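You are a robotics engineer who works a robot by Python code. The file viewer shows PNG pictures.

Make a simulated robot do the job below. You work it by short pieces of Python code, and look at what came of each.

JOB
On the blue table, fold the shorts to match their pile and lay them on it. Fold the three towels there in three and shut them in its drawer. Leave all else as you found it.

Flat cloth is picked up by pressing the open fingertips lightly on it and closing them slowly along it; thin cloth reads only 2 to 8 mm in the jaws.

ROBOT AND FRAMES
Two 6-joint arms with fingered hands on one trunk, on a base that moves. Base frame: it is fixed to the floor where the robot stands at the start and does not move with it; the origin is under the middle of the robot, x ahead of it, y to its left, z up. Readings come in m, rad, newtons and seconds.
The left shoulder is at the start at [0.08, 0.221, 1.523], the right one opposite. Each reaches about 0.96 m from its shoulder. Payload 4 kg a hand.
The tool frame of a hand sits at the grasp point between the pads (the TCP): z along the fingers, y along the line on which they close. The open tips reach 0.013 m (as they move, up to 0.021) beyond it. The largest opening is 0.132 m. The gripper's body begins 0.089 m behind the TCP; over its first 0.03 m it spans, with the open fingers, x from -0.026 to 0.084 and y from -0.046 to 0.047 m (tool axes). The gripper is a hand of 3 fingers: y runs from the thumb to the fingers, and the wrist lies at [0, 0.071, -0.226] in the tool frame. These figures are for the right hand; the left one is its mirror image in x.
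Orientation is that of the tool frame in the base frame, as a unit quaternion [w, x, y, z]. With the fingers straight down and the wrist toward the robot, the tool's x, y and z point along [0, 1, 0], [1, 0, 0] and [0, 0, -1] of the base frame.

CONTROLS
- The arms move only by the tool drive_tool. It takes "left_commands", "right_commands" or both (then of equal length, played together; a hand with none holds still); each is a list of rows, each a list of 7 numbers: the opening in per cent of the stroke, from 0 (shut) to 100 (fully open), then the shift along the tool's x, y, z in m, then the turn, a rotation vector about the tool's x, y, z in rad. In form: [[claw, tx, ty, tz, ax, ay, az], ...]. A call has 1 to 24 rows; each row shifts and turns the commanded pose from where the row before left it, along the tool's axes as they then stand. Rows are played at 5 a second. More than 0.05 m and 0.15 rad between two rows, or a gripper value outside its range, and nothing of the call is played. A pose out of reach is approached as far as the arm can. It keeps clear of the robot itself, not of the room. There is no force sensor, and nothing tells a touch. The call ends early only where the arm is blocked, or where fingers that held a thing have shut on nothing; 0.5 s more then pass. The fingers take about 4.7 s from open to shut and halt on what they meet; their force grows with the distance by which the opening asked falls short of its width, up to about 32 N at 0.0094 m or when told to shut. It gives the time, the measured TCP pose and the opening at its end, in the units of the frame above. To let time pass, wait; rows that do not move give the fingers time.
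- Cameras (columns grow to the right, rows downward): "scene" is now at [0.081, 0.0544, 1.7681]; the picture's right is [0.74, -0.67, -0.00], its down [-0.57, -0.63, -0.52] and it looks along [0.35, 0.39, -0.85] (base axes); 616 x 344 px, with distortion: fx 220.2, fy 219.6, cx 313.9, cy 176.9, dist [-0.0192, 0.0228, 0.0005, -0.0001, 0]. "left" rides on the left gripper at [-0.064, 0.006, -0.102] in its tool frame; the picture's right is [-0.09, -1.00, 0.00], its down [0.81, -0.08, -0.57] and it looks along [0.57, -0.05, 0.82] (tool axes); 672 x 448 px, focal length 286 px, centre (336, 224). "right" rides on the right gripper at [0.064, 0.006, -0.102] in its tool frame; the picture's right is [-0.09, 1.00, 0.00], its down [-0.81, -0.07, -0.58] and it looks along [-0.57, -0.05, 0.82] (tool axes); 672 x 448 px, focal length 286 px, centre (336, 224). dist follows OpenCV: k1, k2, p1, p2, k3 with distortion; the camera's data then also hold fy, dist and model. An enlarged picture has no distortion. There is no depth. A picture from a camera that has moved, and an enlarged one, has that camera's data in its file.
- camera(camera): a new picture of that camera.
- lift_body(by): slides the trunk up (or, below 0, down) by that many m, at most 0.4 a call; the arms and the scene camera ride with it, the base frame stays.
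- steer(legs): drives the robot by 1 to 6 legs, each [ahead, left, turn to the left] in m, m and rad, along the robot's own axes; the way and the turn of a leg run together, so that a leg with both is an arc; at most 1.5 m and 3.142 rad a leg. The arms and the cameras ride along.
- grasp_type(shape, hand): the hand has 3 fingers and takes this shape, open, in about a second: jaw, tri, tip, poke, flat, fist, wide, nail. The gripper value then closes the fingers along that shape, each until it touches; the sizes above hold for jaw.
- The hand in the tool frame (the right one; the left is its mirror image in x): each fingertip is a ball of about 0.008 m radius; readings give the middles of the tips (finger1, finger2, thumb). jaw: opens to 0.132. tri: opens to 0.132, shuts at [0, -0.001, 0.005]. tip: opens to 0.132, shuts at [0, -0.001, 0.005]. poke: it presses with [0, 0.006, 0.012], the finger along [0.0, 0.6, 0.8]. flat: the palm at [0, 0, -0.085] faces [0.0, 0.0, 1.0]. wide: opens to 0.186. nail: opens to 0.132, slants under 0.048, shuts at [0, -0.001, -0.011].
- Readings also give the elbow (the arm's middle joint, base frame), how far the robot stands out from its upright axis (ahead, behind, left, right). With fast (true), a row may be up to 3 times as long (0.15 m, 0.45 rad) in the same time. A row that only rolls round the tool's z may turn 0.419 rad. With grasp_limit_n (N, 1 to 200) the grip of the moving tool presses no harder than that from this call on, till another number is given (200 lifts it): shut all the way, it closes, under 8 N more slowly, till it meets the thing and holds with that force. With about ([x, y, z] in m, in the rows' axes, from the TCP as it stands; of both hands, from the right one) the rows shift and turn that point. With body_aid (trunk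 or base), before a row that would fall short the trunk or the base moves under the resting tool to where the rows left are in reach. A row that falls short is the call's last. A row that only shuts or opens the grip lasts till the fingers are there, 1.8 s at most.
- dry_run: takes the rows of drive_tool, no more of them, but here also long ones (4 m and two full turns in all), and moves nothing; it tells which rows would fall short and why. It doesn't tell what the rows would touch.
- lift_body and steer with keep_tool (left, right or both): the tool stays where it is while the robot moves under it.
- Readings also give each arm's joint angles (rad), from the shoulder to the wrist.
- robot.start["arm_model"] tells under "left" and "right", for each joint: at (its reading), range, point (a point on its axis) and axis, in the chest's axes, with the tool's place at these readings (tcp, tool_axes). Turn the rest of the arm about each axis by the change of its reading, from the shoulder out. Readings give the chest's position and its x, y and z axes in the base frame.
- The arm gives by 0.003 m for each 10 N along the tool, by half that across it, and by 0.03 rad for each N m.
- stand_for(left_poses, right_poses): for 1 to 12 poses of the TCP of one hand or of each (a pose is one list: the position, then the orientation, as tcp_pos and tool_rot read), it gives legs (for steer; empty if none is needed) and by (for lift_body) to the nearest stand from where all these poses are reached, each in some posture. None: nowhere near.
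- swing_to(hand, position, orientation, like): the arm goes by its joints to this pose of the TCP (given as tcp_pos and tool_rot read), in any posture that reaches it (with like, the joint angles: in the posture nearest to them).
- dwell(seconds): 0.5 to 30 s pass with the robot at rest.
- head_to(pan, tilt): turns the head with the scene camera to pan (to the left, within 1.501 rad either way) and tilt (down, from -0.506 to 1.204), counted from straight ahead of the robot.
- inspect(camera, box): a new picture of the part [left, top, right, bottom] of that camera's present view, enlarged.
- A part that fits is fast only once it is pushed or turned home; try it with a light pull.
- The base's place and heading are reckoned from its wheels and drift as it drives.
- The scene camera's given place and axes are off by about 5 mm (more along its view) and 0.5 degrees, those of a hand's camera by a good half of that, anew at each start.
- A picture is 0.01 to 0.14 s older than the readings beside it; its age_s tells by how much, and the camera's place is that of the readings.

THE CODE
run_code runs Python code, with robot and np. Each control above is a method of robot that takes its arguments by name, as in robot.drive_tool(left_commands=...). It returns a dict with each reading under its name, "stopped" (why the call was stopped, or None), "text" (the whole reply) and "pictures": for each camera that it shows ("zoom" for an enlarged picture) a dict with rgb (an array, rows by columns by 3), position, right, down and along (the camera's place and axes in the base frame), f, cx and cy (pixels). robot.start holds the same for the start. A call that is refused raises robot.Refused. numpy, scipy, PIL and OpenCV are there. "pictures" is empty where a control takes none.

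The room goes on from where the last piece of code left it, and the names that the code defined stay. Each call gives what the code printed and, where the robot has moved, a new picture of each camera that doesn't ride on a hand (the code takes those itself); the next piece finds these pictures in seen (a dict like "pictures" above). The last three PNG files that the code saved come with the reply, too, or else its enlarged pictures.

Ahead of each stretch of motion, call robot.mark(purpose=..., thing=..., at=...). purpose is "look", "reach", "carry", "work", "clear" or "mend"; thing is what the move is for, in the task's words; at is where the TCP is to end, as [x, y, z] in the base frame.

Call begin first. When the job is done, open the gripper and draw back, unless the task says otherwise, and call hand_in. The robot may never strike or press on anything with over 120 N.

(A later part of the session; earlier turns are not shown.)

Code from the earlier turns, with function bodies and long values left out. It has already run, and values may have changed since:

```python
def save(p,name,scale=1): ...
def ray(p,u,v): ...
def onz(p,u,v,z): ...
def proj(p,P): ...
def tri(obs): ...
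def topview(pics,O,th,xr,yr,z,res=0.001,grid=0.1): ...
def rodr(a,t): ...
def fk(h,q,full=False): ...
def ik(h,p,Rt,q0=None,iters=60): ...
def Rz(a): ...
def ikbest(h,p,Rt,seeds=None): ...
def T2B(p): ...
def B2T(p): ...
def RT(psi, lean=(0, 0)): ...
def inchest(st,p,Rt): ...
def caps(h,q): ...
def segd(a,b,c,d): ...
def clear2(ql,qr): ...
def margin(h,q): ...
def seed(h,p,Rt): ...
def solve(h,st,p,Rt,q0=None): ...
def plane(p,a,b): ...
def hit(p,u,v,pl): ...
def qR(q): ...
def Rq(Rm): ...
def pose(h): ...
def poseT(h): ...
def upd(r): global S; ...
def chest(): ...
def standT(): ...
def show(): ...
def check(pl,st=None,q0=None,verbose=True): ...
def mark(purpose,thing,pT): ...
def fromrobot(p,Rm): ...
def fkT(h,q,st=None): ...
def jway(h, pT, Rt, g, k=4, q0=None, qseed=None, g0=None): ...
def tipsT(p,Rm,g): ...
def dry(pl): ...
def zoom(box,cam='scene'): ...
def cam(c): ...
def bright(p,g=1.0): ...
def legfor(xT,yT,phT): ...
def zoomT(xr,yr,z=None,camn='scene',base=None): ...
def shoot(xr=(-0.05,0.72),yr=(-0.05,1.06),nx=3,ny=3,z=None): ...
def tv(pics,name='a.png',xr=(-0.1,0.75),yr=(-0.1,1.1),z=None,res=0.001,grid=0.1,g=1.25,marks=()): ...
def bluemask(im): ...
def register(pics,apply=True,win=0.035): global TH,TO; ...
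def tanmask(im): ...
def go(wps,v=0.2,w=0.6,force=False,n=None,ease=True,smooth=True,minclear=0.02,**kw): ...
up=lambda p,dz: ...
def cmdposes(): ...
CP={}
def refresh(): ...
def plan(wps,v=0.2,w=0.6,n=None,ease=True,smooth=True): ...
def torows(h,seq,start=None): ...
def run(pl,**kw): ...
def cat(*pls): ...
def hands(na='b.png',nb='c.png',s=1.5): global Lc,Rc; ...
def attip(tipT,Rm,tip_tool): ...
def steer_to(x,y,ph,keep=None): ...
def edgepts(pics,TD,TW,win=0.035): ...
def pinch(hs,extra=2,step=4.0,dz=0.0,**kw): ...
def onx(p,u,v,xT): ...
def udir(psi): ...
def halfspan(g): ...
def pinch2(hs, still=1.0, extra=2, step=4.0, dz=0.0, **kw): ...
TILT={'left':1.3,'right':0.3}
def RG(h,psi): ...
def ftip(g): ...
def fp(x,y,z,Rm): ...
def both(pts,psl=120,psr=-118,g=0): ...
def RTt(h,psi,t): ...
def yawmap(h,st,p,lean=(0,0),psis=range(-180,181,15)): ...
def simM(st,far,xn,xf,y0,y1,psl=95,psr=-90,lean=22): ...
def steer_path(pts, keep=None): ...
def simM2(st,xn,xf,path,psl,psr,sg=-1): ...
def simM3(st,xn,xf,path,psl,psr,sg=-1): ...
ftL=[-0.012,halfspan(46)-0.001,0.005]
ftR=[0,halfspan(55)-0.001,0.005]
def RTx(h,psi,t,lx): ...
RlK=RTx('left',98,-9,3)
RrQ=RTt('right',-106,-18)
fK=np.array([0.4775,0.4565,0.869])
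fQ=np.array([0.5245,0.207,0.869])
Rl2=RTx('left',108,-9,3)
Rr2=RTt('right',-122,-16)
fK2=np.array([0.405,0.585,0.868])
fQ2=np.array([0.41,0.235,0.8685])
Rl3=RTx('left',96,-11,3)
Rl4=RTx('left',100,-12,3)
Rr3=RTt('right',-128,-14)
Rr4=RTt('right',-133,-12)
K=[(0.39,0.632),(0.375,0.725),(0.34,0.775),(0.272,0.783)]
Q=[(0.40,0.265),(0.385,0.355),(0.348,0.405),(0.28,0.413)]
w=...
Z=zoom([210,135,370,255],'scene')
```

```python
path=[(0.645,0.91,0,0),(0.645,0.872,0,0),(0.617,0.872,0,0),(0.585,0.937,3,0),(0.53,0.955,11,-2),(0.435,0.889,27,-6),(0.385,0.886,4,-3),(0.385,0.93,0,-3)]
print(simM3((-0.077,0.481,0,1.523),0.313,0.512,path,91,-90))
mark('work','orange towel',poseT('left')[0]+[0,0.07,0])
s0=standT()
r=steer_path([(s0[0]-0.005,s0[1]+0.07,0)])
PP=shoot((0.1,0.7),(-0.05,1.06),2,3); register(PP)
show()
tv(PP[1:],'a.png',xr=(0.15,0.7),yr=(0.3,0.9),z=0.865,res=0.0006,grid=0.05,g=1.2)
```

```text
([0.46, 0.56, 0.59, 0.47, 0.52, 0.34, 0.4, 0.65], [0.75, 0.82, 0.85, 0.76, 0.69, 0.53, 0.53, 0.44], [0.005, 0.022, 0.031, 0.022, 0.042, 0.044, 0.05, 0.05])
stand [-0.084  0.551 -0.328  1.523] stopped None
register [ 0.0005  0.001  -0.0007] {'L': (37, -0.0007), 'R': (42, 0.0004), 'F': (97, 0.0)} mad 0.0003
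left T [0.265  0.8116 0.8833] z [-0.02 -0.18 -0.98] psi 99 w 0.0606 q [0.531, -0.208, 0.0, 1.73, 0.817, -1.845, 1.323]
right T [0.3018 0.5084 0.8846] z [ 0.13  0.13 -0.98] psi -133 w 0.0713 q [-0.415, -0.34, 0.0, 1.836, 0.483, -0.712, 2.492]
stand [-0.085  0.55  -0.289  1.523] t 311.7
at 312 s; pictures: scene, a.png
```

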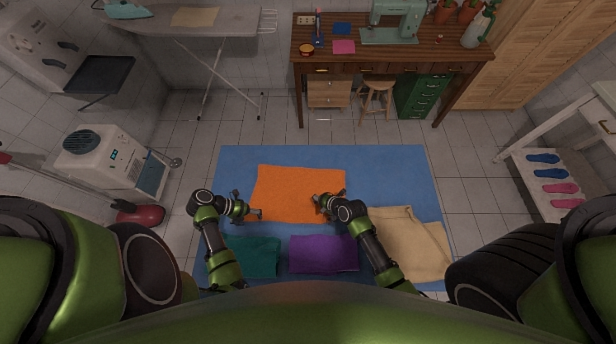

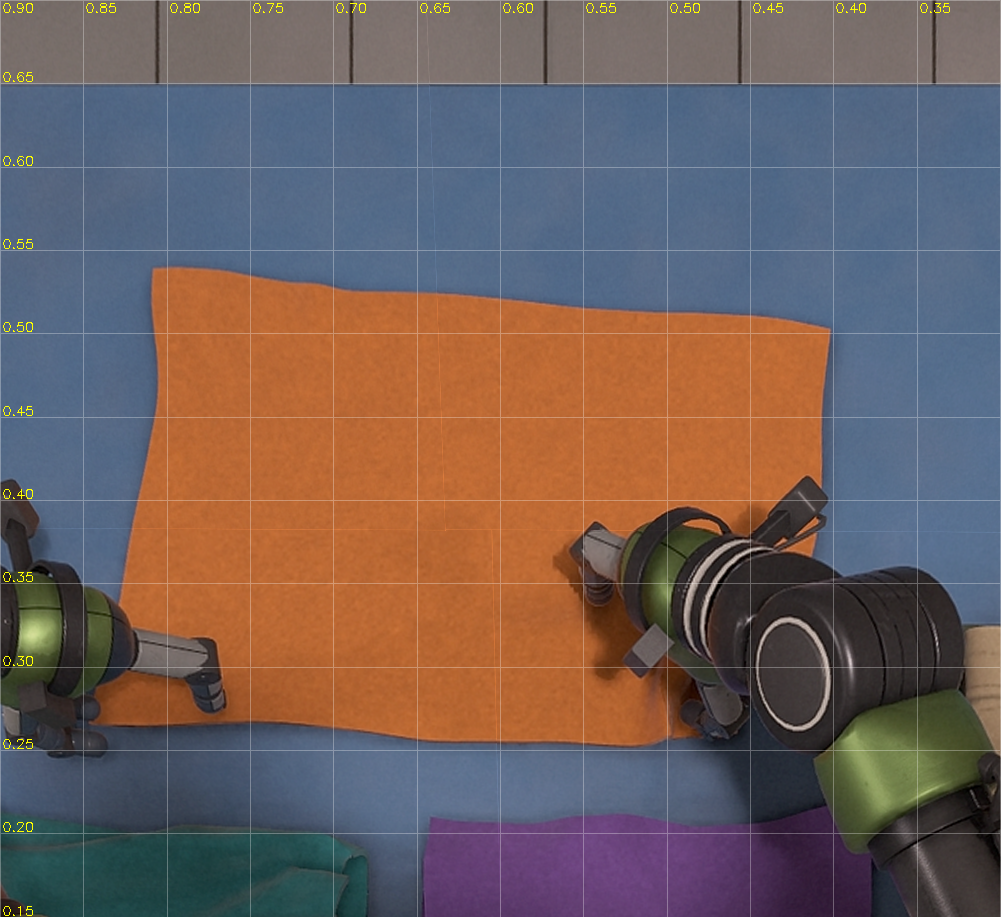

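```python
pL=np.array([0.492,0.674,0.8705]); pR=np.array([0.293,0.701,0.8705])
RlM=RG('left',87); RrM=RG('right',-96)
refresh()
mark('work','orange towel',attip((0.259,0.453,0.8685),Rr4,ftR))
w={'right':[(attip((0.272,0.478,0.8685),Rr4,ftR),Rr4,55),(attip((0.259,0.453,0.8685),Rr4,ftR),Rr4,55)]}
r=go(w,v=0.06,minclear=0.0)
refresh()
mark('reach','orange towel',pL)
w={'left':[(up(CP['left'][0],0.025),RT(98,(0,8)),48),((0.40,0.745,0.915),RT(92),52),(up(pL,0.03),RlM,52)],
   'right':[(up(CP['right'][0],0.025),RT(-128,(-5,-5)),54),((0.29,0.58,0.912),RT(-108),52),(up(pR,0.025)+[0,-0.02,0],RrM,52)]}
r=go(w,v=0.2,w=0.7,minclear=0.0)
show()
hands()
Z=zoom([210,135,370,255],'scene'); tv([Z],'a.png',xr=(0.15,0.7),yr=(0.3,0.9),z=0.865,res=0.0006,grid=0.05,g=1.2)
tv([Lc],'b.png',xr=(0.2,0.6),yr=(0.35,0.9),z=0.864,res=0.0006,grid=0.05,g=1.2)
tv([Rc],'c.png',xr=(0.0,0.4),yr=(0.35,0.9),z=0.864,res=0.0006,grid=0.05,g=1.2)
```

```text
rows 5 margins {'right': np.float64(0.54)} clear 0.235 maxdq 0.05 bad [] qend {'right': array([-0.33, -0.39,  0.  ,  1.86,  0.6 , -0.72,  2.35])}
right err [0.0014 0.0016 0.0024] rot 0.024 w 0.0722
rows 10 margins {'left': np.float64(0.14), 'right': np.float64(0.61)} clear 0.014 maxdq 0.13 bad [] qend {'left': array([-0.05,  0.35,  0.  ,  1.17,  0.68, -1.53,  1.54]), 'right': array([-0.78,  0.08,  0.  ,  1.51,  0.48, -1.08,  2.33])}
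left err [-0.0002  0.0012 -0.0009] rot 0.008 w 0.0676
right err [-0.0022  0.0003 -0.0042] rot 0.023 w 0.0695
left T [0.4918 0.6752 0.8996] z [ 0.    0.03 -1.  ] psi 87 w 0.0676 q [-0.059, 0.319, 0.0, 1.215, 0.668, -1.531, 1.557]
right T [0.2908 0.6813 0.8913] z [-0.01 -0.02 -1.  ] psi -95 w 0.0695 q [-0.789, 0.068, 0.0, 1.52, 0.475, -1.089, 2.334]
stand [-0.085  0.549 -0.289  1.523] t 316.8
at 317 s; pictures: scene, a.png, b.png, c.png
```

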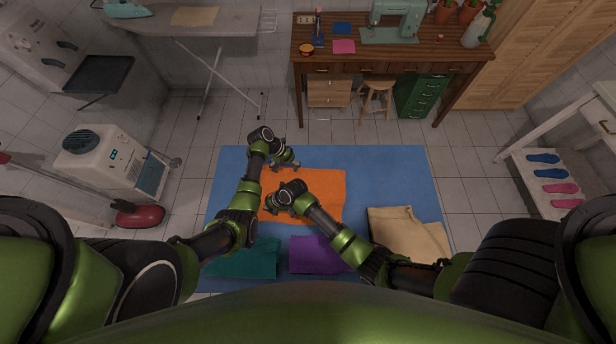

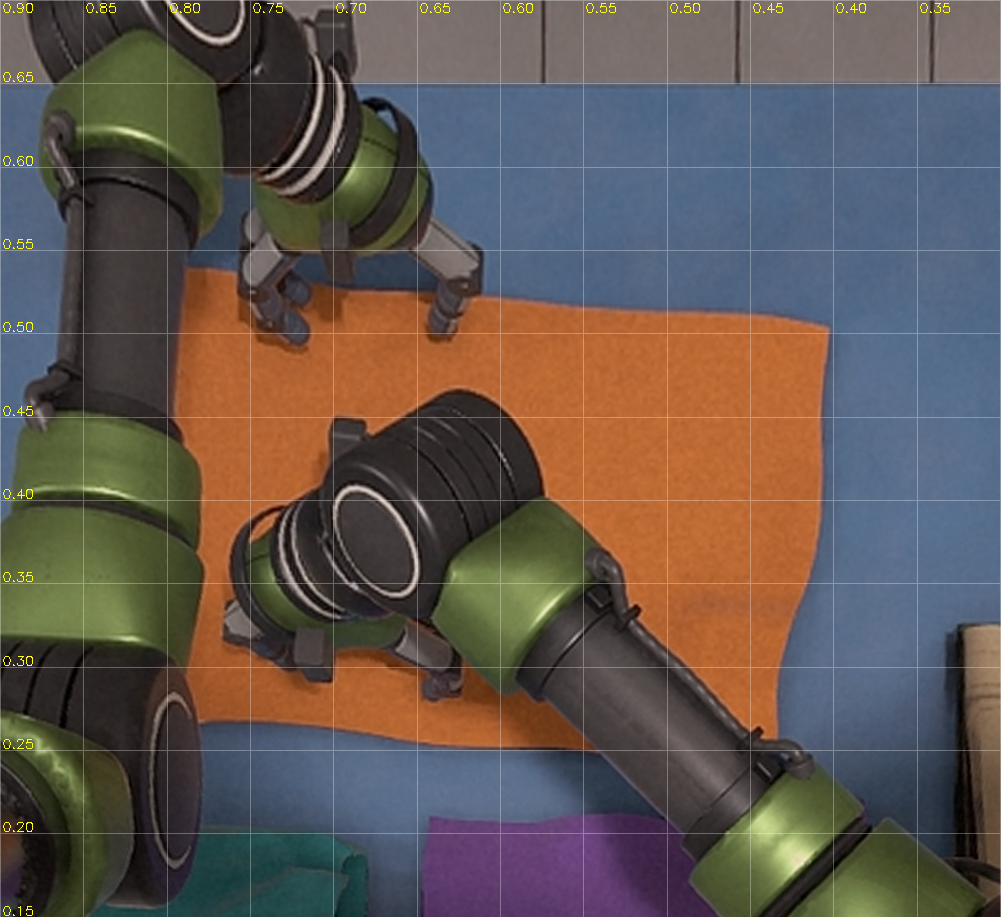

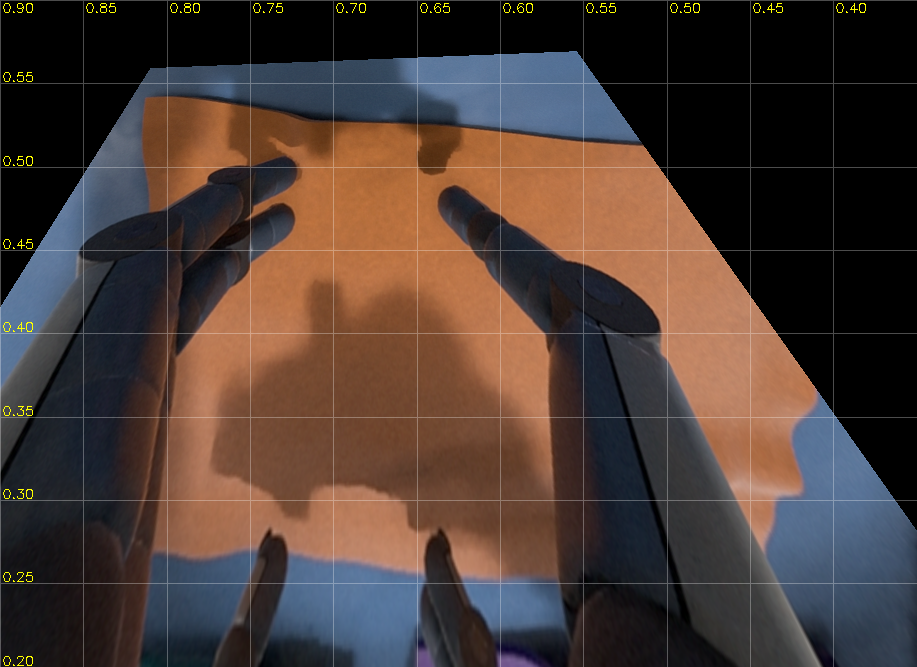

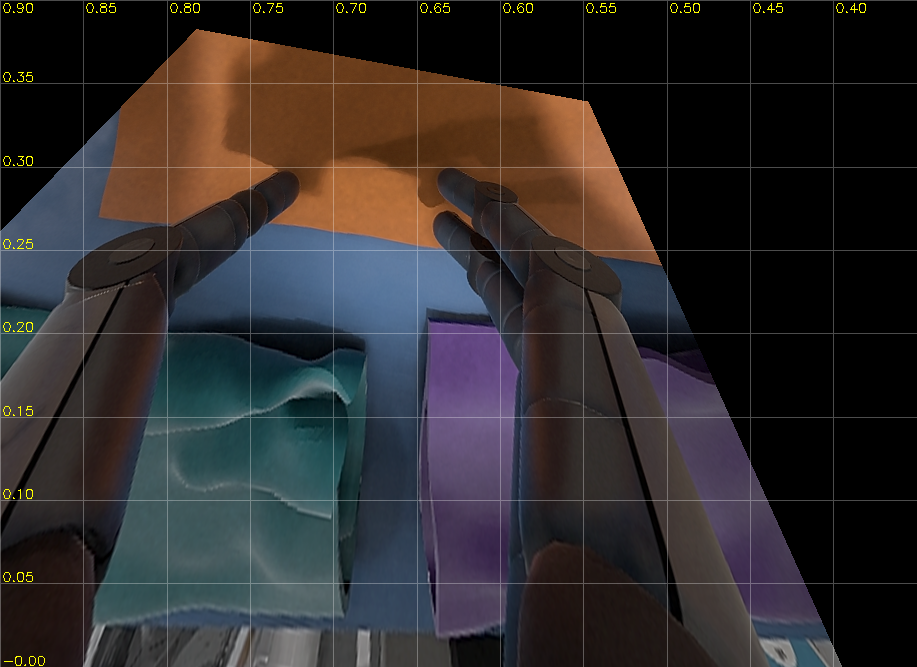

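```python
pL=np.array([0.490,0.681,0.8705]); pR=np.array([0.294,0.708,0.8705])
RlM=RG('left',85); RrM=RG('right',-97)
mark('reach','orange towel',pL)
w={'left':[(up(pL,0.014),RlM,52),(pL,RlM,52)],'right':[(up(pR,0.014),RrM,52),(pR,RrM,52)]}
r=go(w,v=0.08,minclear=-0.01)
if r is not None:
    mark('work','orange towel',(0.492,0.653,0.8705))
    r=pinch2(['left','right'],still={'left':0.85,'right':-0.85})
show()
hands()
Z=zoom([210,135,370,255],'scene'); tv([Z],'a.png',xr=(0.15,0.7),yr=(0.3,0.9),z=0.865,res=0.0006,grid=0.05,g=1.2)
```

```text
rows 5 margins {'left': np.float64(0.48), 'right': np.float64(0.63)} clear -0.000 maxdq 0.05 bad [] qend {'left': array([-0.04,  0.37,  0.  ,  1.05,  0.68, -1.48,  1.44]), 'right': array([-0.82,  0.14,  0.  ,  1.36,  0.48, -0.97,  2.35])}
left err [-0.     -0.0005  0.0057] rot 0.005 w 0.0673
right err [-0.0004  0.0012  0.0055] rot 0.020 w 0.0688
left err [0.0016 0.0014 0.0033] rot 0.010 w 0.0175
right err [0.0016 0.0033 0.0038] rot 0.021 w 0.0173
left T [0.489  0.6548 0.8739] z [ 0.01  0.03 -1.  ] psi 85 w 0.0175 q [-0.101, 0.344, 0.0, 1.103, 0.67, -1.459, 1.506]
right T [0.2913 0.6835 0.8738] z [-0.   -0.02 -1.  ] psi -96 w 0.0173 q [-0.794, 0.075, 0.0, 1.459, 0.475, -1.026, 2.323]
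stand [-0.085  0.549 -0.289  1.523] t 321.9
at 322 s; pictures: scene, b.png, c.png, a.png
```

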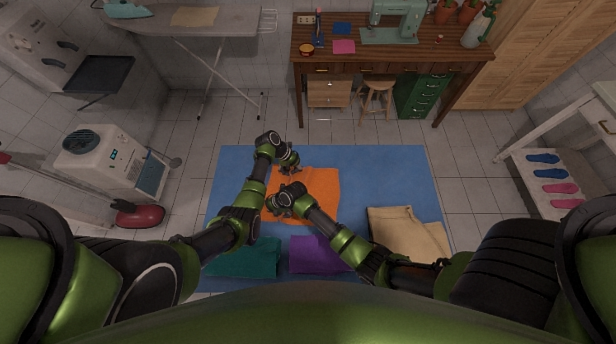

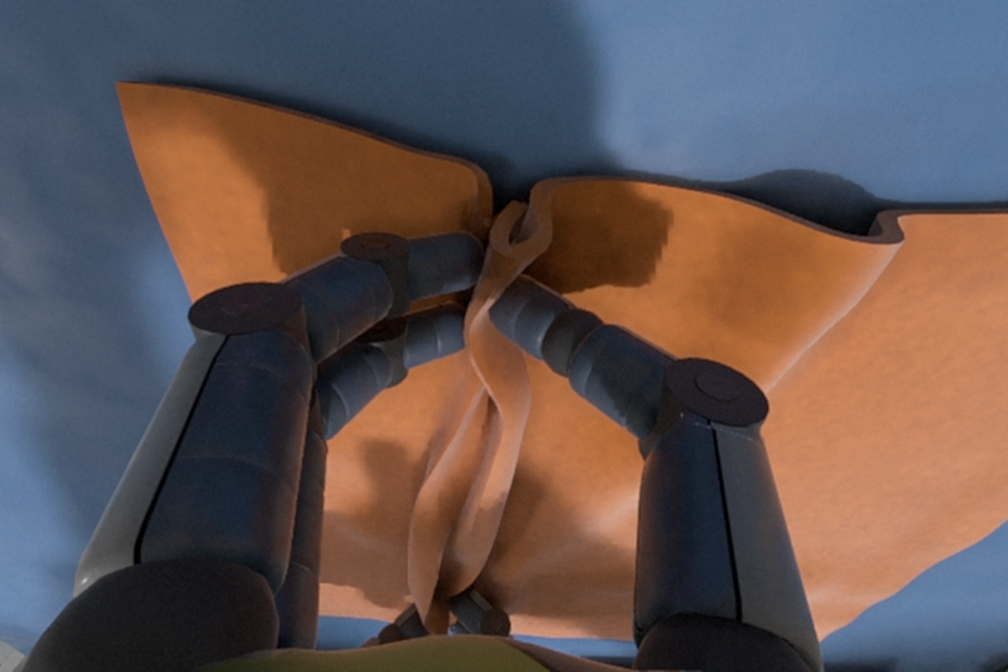

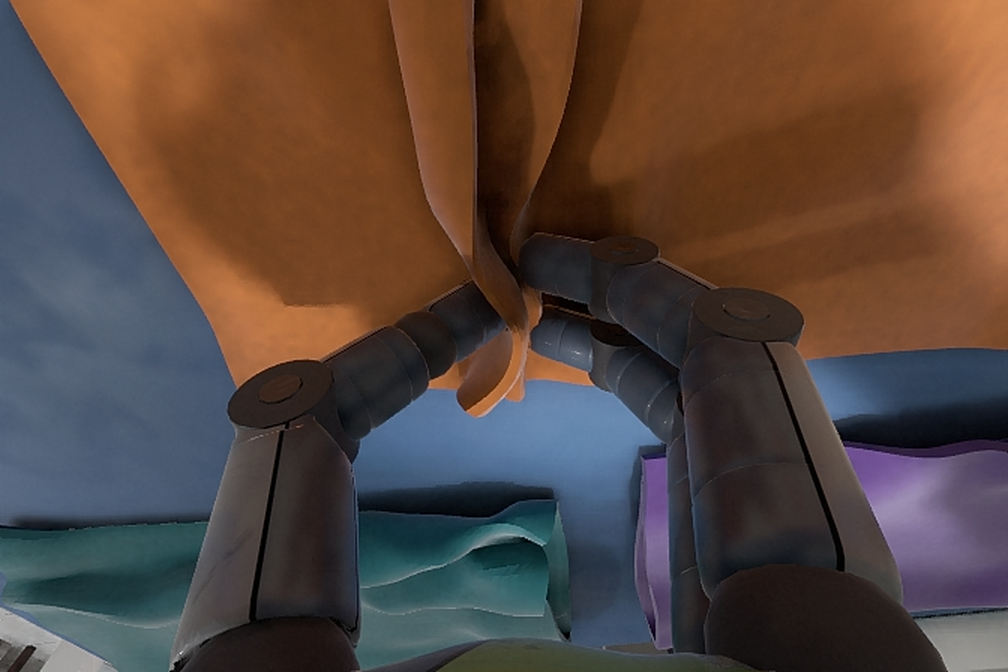

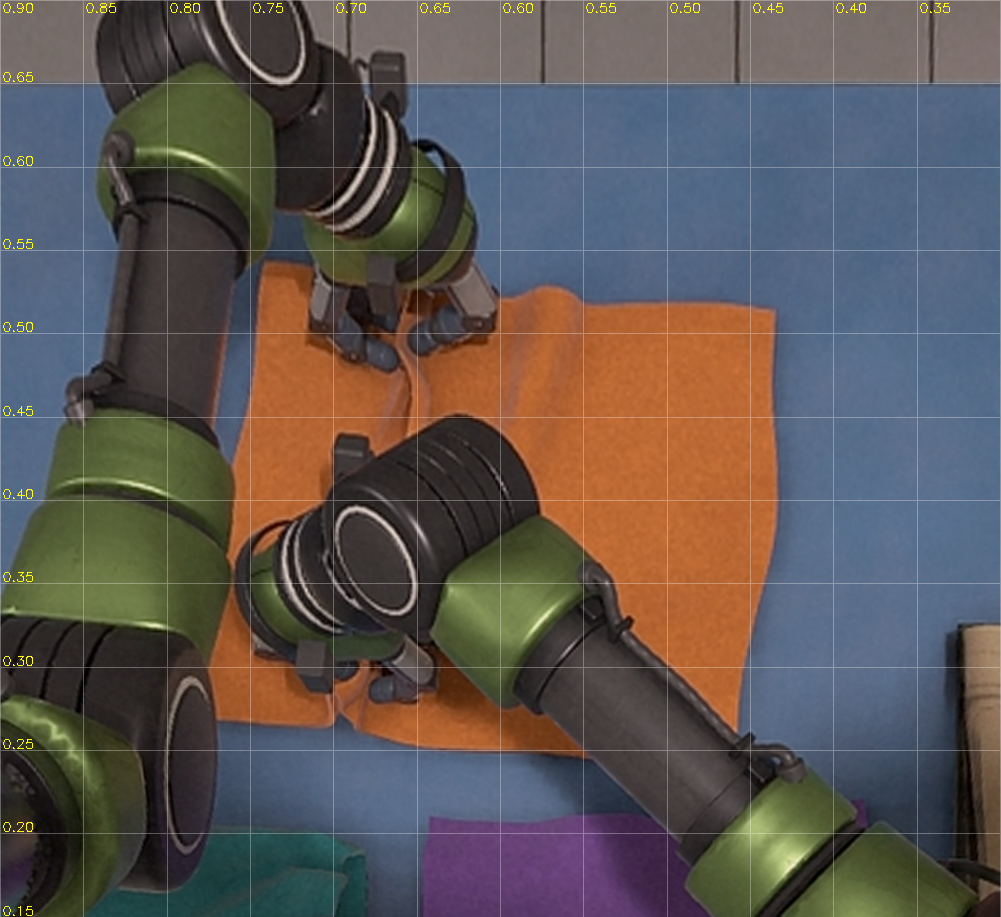

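```python
mark('work','orange towel',(0.474,0.474,0.89))
def xs(x0,y0,y): return x0+0.085*(y-y0)
pathL=[(0.652,0.90,0,0),(0.624,0.937,3,0),(0.572,0.955,11,-2),(0.513,0.936,20,-5),(0.474,0.890,27,-6)]
pathR=[(0.679,0.90,0,0),(0.649,0.937,3,0),(0.592,0.955,11,0),(0.529,0.936,20,0),(0.486,0.890,27,-2)]
w={'left':[((xs(0.489,0.654,y),y,z),RT(85,(lx,-l)),0) for y,z,l,lx in pathL],'right':[((xs(0.289,0.682,y),y,z),RT(-96,(lx,-l)),0) for y,z,l,lx in pathR]}
r=go(w,v=0.1,w=0.5,minclear=-0.005)
show()
hands()
Z=zoom([240,135,390,255],'scene'); tv([Z],'a.png',xr=(0.15,0.7),yr=(0.28,0.8),z=0.87,res=0.0006,grid=0.05,g=1.2)
```

```text
rows 16 margins {'left': np.float64(0.38), 'right': np.float64(0.57)} clear 0.003 maxdq 0.12 bad [] qend {'left': array([-0.62,  0.61,  0.  ,  0.73,  0.17, -1.18,  2.04]), 'right': array([ 0.02, -0.27,  0.  ,  1.68,  1.18, -1.44,  1.46])}
left err [ 0.0007 -0.0005 -0.001 ] rot 0.007 w 0.0142
right err [0.0033 0.0005 0.0034] rot 0.023 w 0.0146
left T [0.4744 0.4735 0.889 ] z [ 0.1   0.46 -0.88] psi 86 w 0.0142 q [-0.632, 0.583, 0.0, 0.777, 0.162, -1.196, 2.054]
right T [0.2756 0.4865 0.8934] z [ 0.02  0.44 -0.9 ] psi -96 w 0.0146 q [0.009, -0.279, 0.0, 1.709, 1.162, -1.452, 1.489]
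stand [-0.085  0.549 -0.289  1.523] t 326.5
at 326 s; pictures: scene, b.png, c.png, a.png
```

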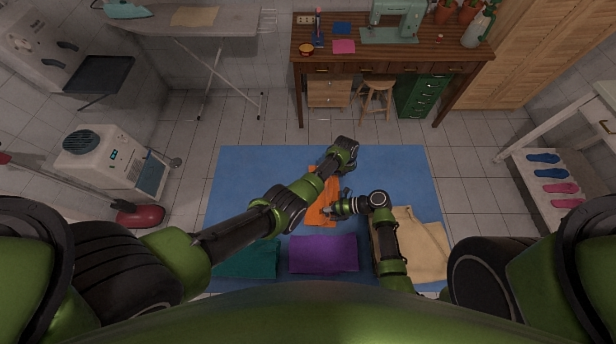

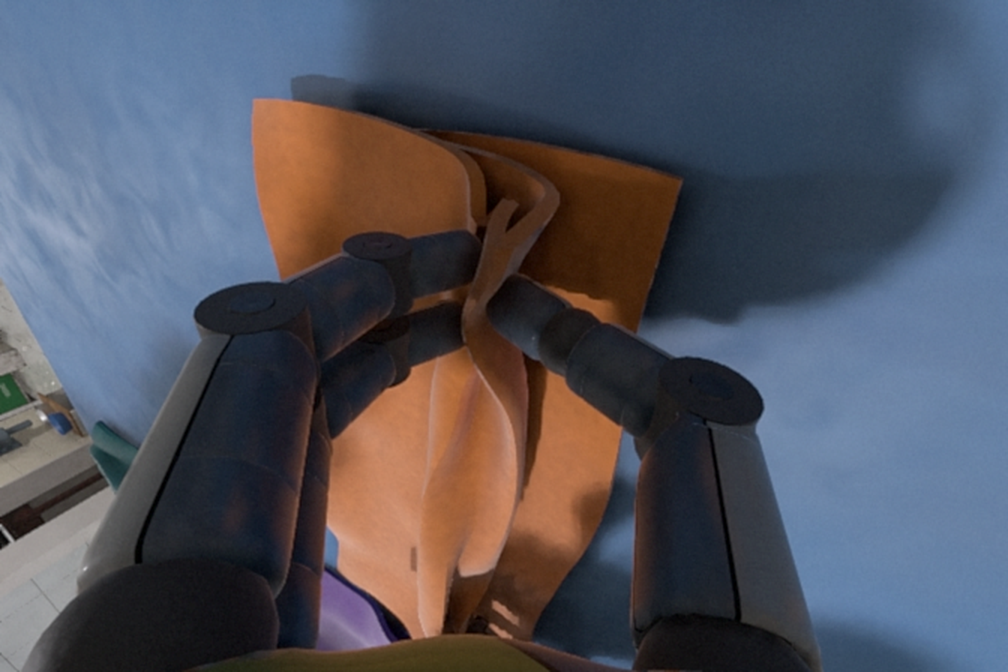

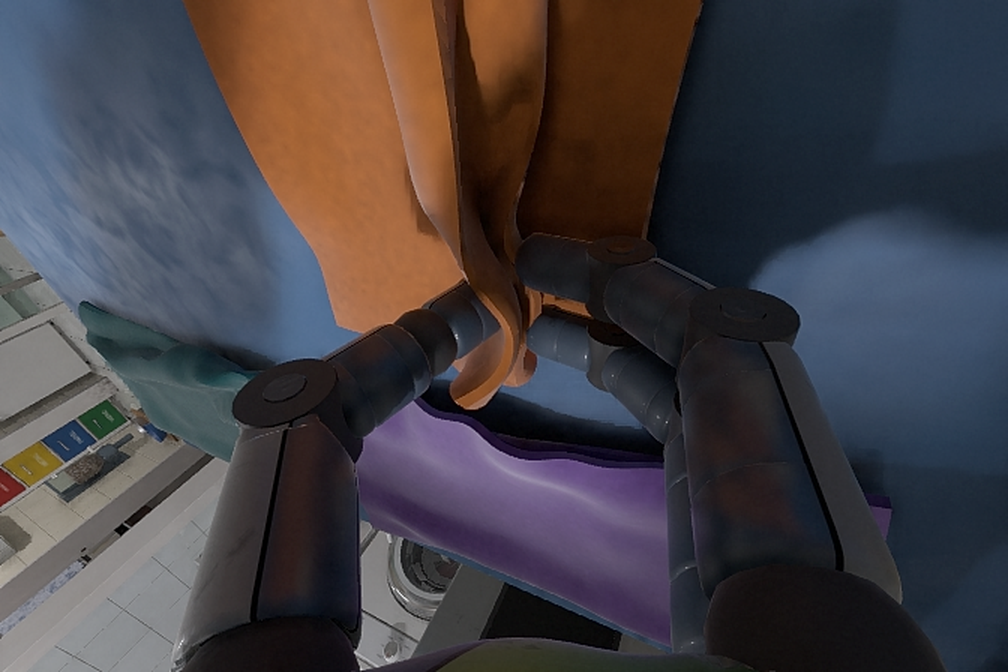

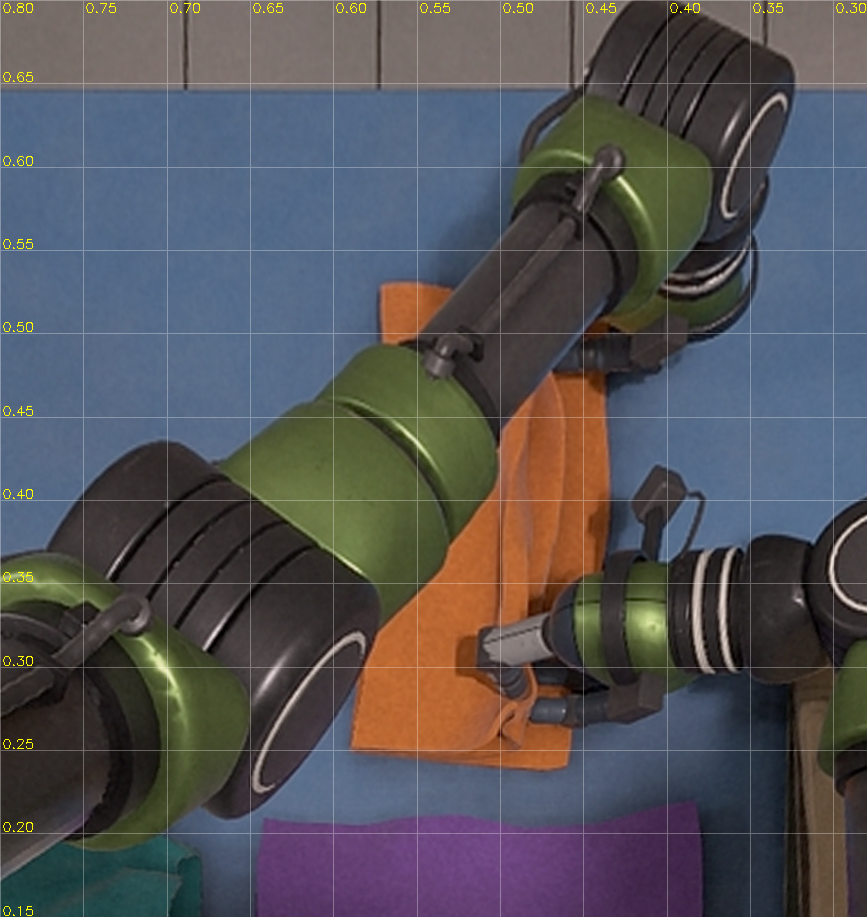

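```python
mark('clear','orange towel',(0.468,0.42,0.93))
w={'left':[((0.473,0.468,0.890),RT(85,(-5,-23)),13),((0.472,0.451,0.887),RT(85,(-4,-13)),22),((0.469,0.421,0.886),RT(85,(-3,-4)),22),((0.465,0.421,0.93),RT(93,(-3,0)),24)],
   'right':[((0.272,0.480,0.890),RT(-96,(-1,-23)),13),((0.271,0.462,0.887),RT(-96,(0,-13)),24),((0.269,0.430,0.886),RT(-96,(0,-4)),24),((0.272,0.43,0.93),RT(-96,(0,0)),24)]}
r=go(w,v=0.06,w=0.5,minclear=0.0)
show()
hands()
Z=zoom([270,140,370,250],'scene'); tv([Z],'a.png',xr=(0.15,0.7),yr=(0.28,0.8),z=0.872,res=0.0006,grid=0.05,g=1.2)
```

```text
rows 15 margins {'left': np.float64(0.38), 'right': np.float64(0.49)} clear 0.044 maxdq 0.08 bad [] qend {'left': array([-0.54,  0.43,  0.  ,  1.12,  0.6 , -1.15,  2.01]), 'right': array([-0.13, -0.29,  0.  ,  1.98,  0.68, -1.52,  1.82])}
left err [ 0.0001 -0.0006 -0.0004] rot 0.014 w 0.0311
right err [0.0018 0.001  0.0007] rot 0.022 w 0.0307
left T [0.4651 0.4204 0.9296] z [ 0.05  0.01 -1.  ] psi 93 w 0.0311 q [-0.555, 0.421, 0.0, 1.147, 0.572, -1.157, 2.035]
right T [0.2738 0.431  0.9307] z [-0.01 -0.02 -1.  ] psi -95 w 0.0307 q [-0.14, -0.29, 0.0, 1.988, 0.661, -1.532, 1.831]
stand [-0.085  0.549 -0.289  1.523] t 329.9
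at 330 s; pictures: scene, b.png, c.png, a.png
```

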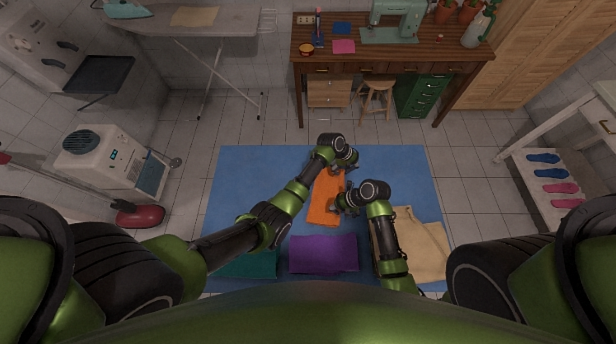

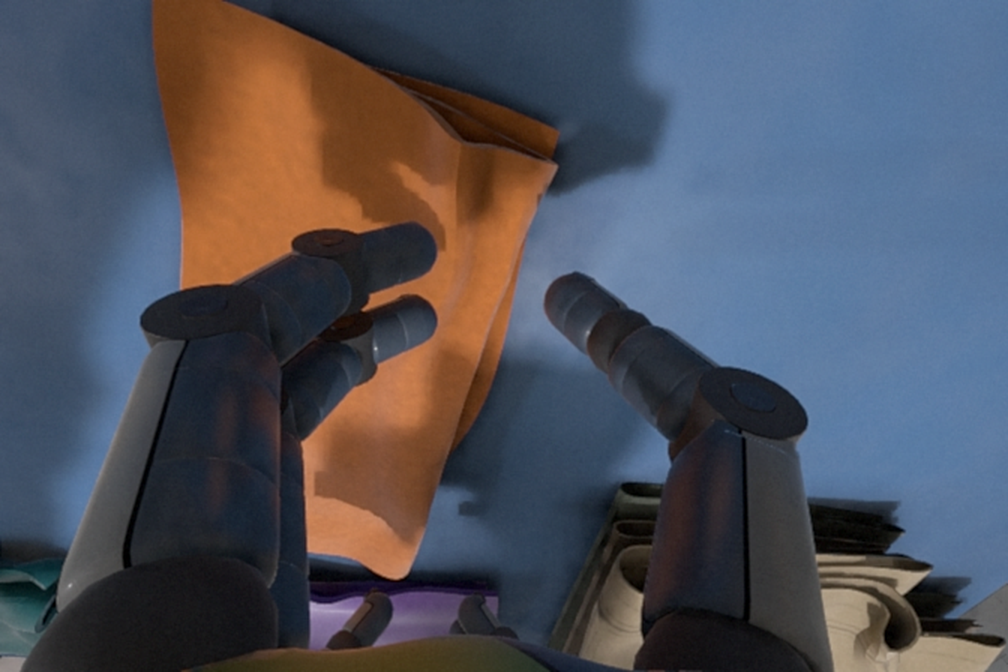

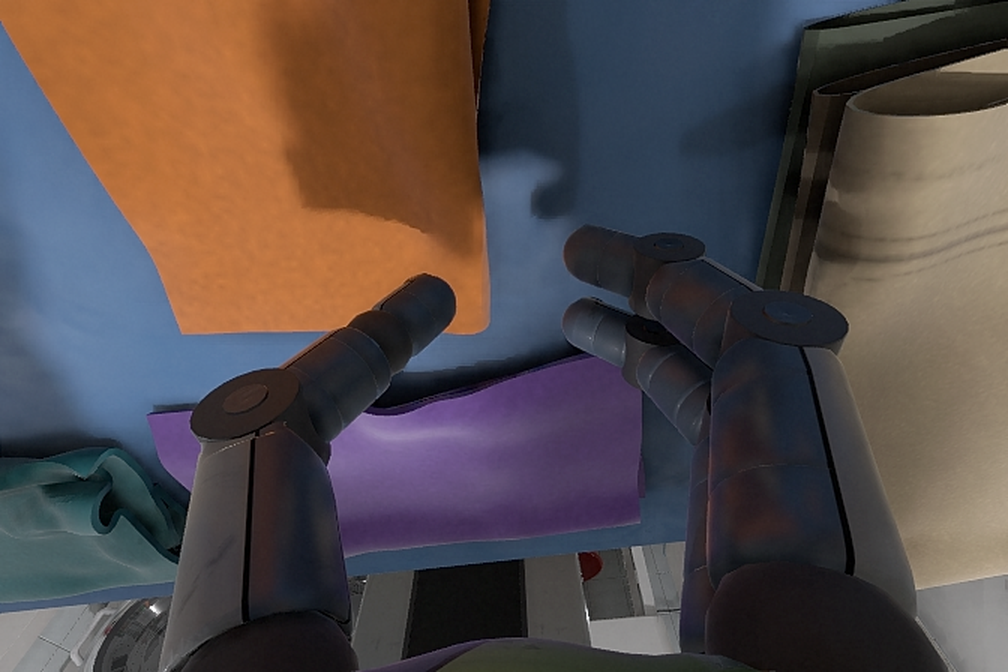

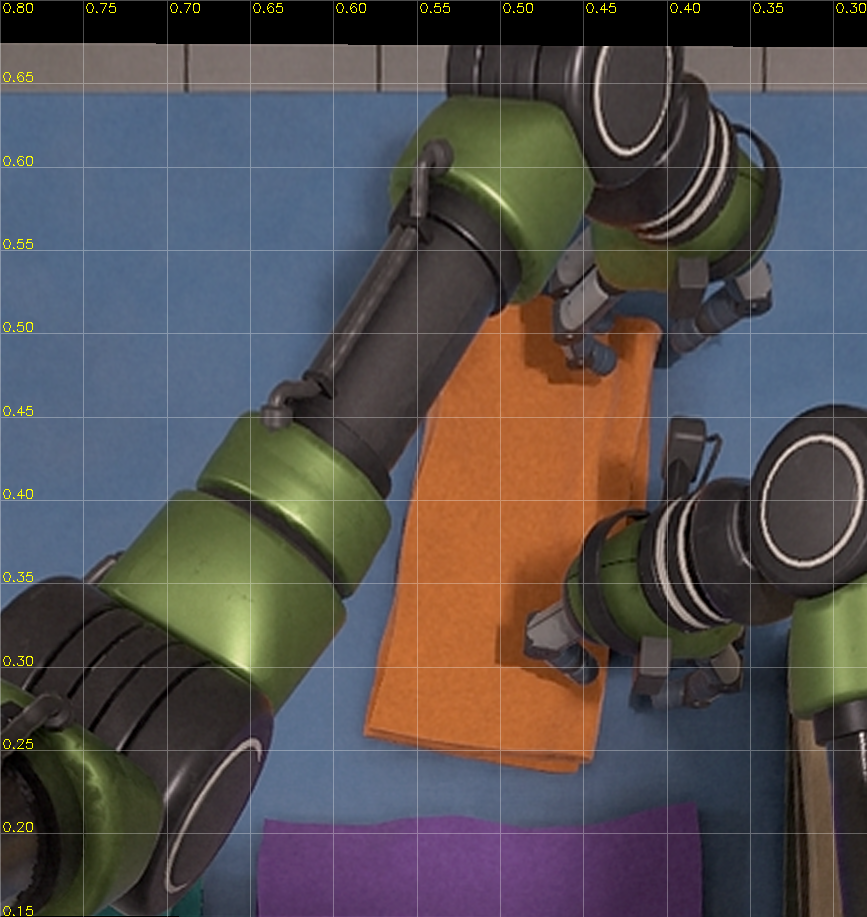

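```python
cO=np.array([0.385,0.492,0.8785])
R0=RG('right',-49)
mark('reach','orange towel',cO)
w={'left':[((0.46,0.50,0.965),RT(105),30),((0.465,0.60,0.975),RT(125),40),((0.47,0.66,0.975),RT(140,(-3,0)),47)],
   'right':[((0.32,0.455,0.93),RT(-75),42),(up(cO,0.022),R0,62),(cO,R0,62)]}
r=go(w,v=0.15,w=0.6,minclear=-0.005)
if r is not None:
    z=0.8785
    mark('carry','orange towel',(0.31,0.515,z))
    w={'left':[(None,None,None),((0.47,0.72,0.975),RT(145),47),((0.47,0.76,0.975),RT(148),47)],
       'right':[((0.383,0.497,z),RT(-75),62),((0.355,0.508,z),RT(-110),62),((0.308,0.515,z),RT(-135),62)]}
    r=go(w,v=0.1,w=0.55,minclear=0.0)
show()
hands()
Z=zoom([260,150,400,290],'scene'); tv([Z],'a.png',xr=(0.0,0.55),yr=(0.28,0.85),z=0.872,res=0.0006,grid=0.05,g=1.2)
```

```text
rows 14 margins {'left': np.float64(0.45), 'right': np.float64(0.15)} clear -0.010 maxdq 0.09 bad [] qend {'left': array([-0.15,  0.1 ,  0.  ,  1.71,  0.37, -1.16,  2.55]), 'right': array([-0.26,  0.21,  0.  ,  1.3 ,  0.63, -1.81,  1.16])}
NOT RUN
left T [0.4651 0.4204 0.9296] z [ 0.05  0.01 -1.  ] psi 93 w 0.0311 q [-0.555, 0.421, 0.0, 1.147, 0.572, -1.157, 2.035]
right T [0.2738 0.431  0.9307] z [-0.01 -0.02 -1.  ] psi -95 w 0.0307 q [-0.14, -0.29, 0.0, 1.988, 0.661, -1.532, 1.831]
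stand [-0.085  0.549 -0.289  1.523] t 329.9
at 330 s; pictures: scene, b.png, c.png, a.png
```

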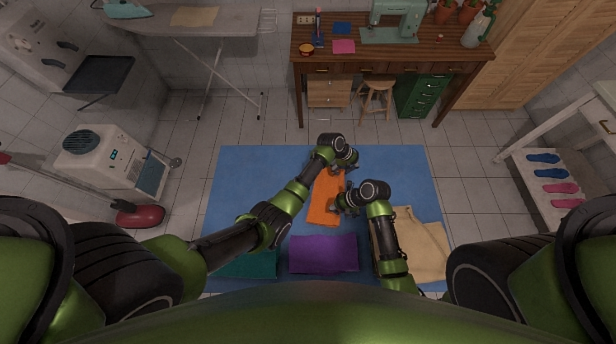

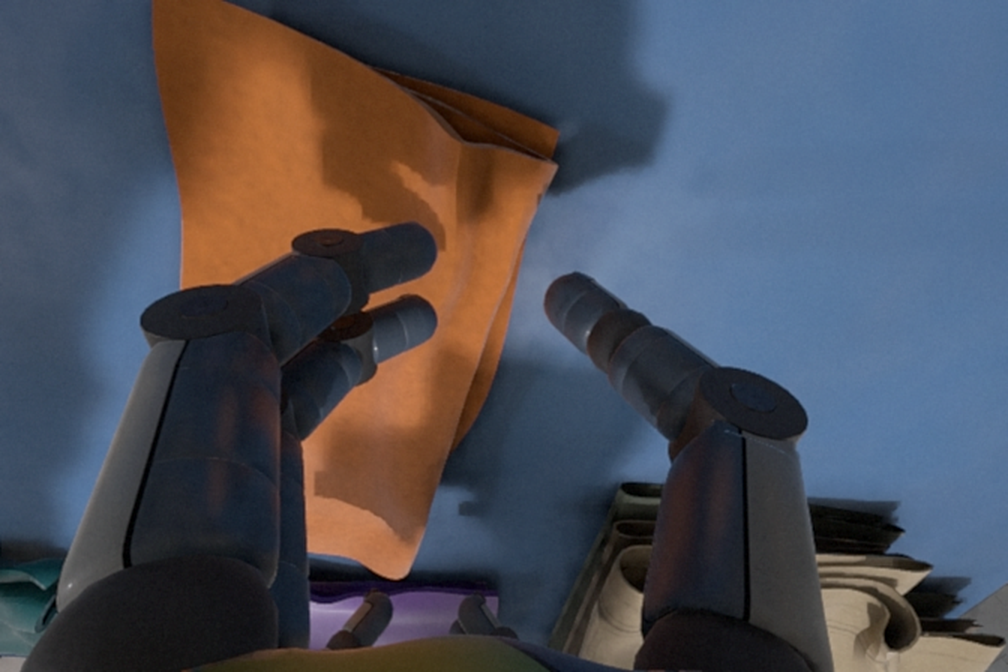

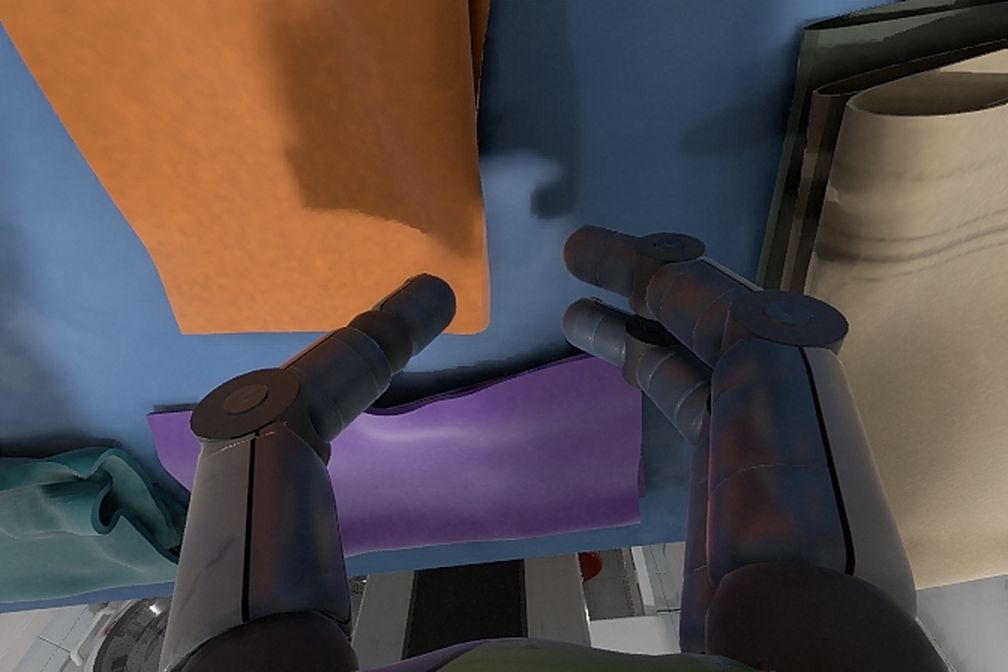

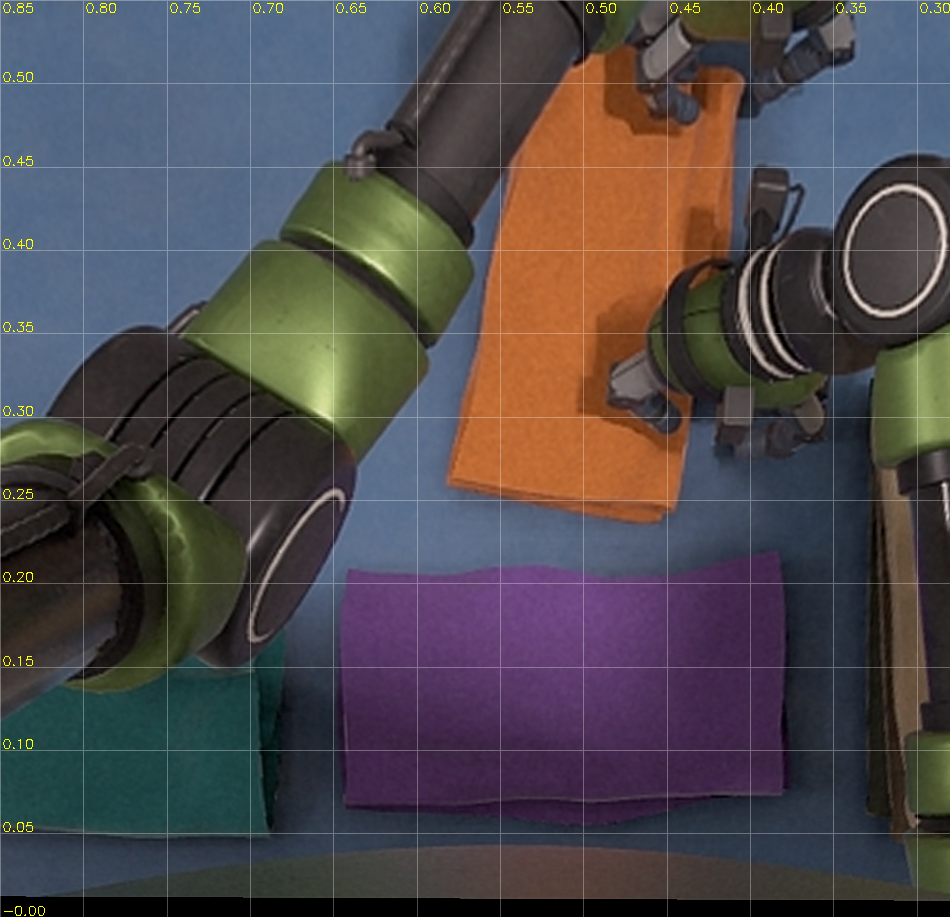

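```python
mark('reach','orange towel',cO)
w={'left':[((0.47,0.56,0.965),RT(110),32),((0.49,0.68,0.975),RT(132),42),((0.50,0.70,0.975),RT(140,(-3,0)),47)],
   'right':[((0.30,0.445,0.93),RT(-80),40),(up(cO,0.022),R0,62),(cO,R0,62)]}
r=go(w,v=0.17,w=0.6,minclear=0.0)
if r is not None:
    z=0.8785
    mark('carry','orange towel',(0.31,0.515,z))
    w={'right':[((0.383,0.497,z),RT(-75),62),((0.355,0.508,z),RT(-110),62),((0.308,0.515,z),RT(-135),62)]}
    r=go(w,v=0.1,w=0.55,minclear=0.0)
show()
hands()
Z=zoom([260,150,400,290],'scene'); tv([Z],'a.png',xr=(0.0,0.55),yr=(0.28,0.85),z=0.872,res=0.0006,grid=0.05,g=1.2)
```

```text
rows 13 margins {'left': np.float64(0.56), 'right': np.float64(0.15)} clear 0.043 maxdq 0.11 bad [] qend {'left': array([-0.05,  0.16,  0.  ,  1.63,  0.43, -1.18,  2.44]), 'right': array([-0.26,  0.21,  0.  ,  1.3 ,  0.63, -1.81,  1.16])}
left err [-0.0007 -0.0006  0.0021] rot 0.010 w 0.0616
right err [-0.0009  0.0017  0.0024] rot 0.025 w 0.0803
rows 16 margins {'right': np.float64(0.22)} clear 0.113 maxdq 0.16 bad [] qend {'right': array([-0.48, -0.21,  0.  ,  1.76,  0.25, -0.89,  2.74])}
right err [0.002  0.0003 0.0034] rot 0.022 w 0.0802
left T [0.4999 0.6993 0.977 ] z [ 0.06  0.01 -1.  ] psi 140 w 0.0616 q [-0.059, 0.145, 0.0, 1.663, 0.412, -1.189, 2.461]
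right T [0.31   0.5153 0.8819] z [-0.   -0.01 -1.  ] psi -134 w 0.0802 q [-0.492, -0.22, 0.0, 1.785, 0.241, -0.916, 2.74]
stand [-0.085  0.549 -0.289  1.522] t 337.8
at 338 s; pictures: scene, b.png, c.png, a.png
```

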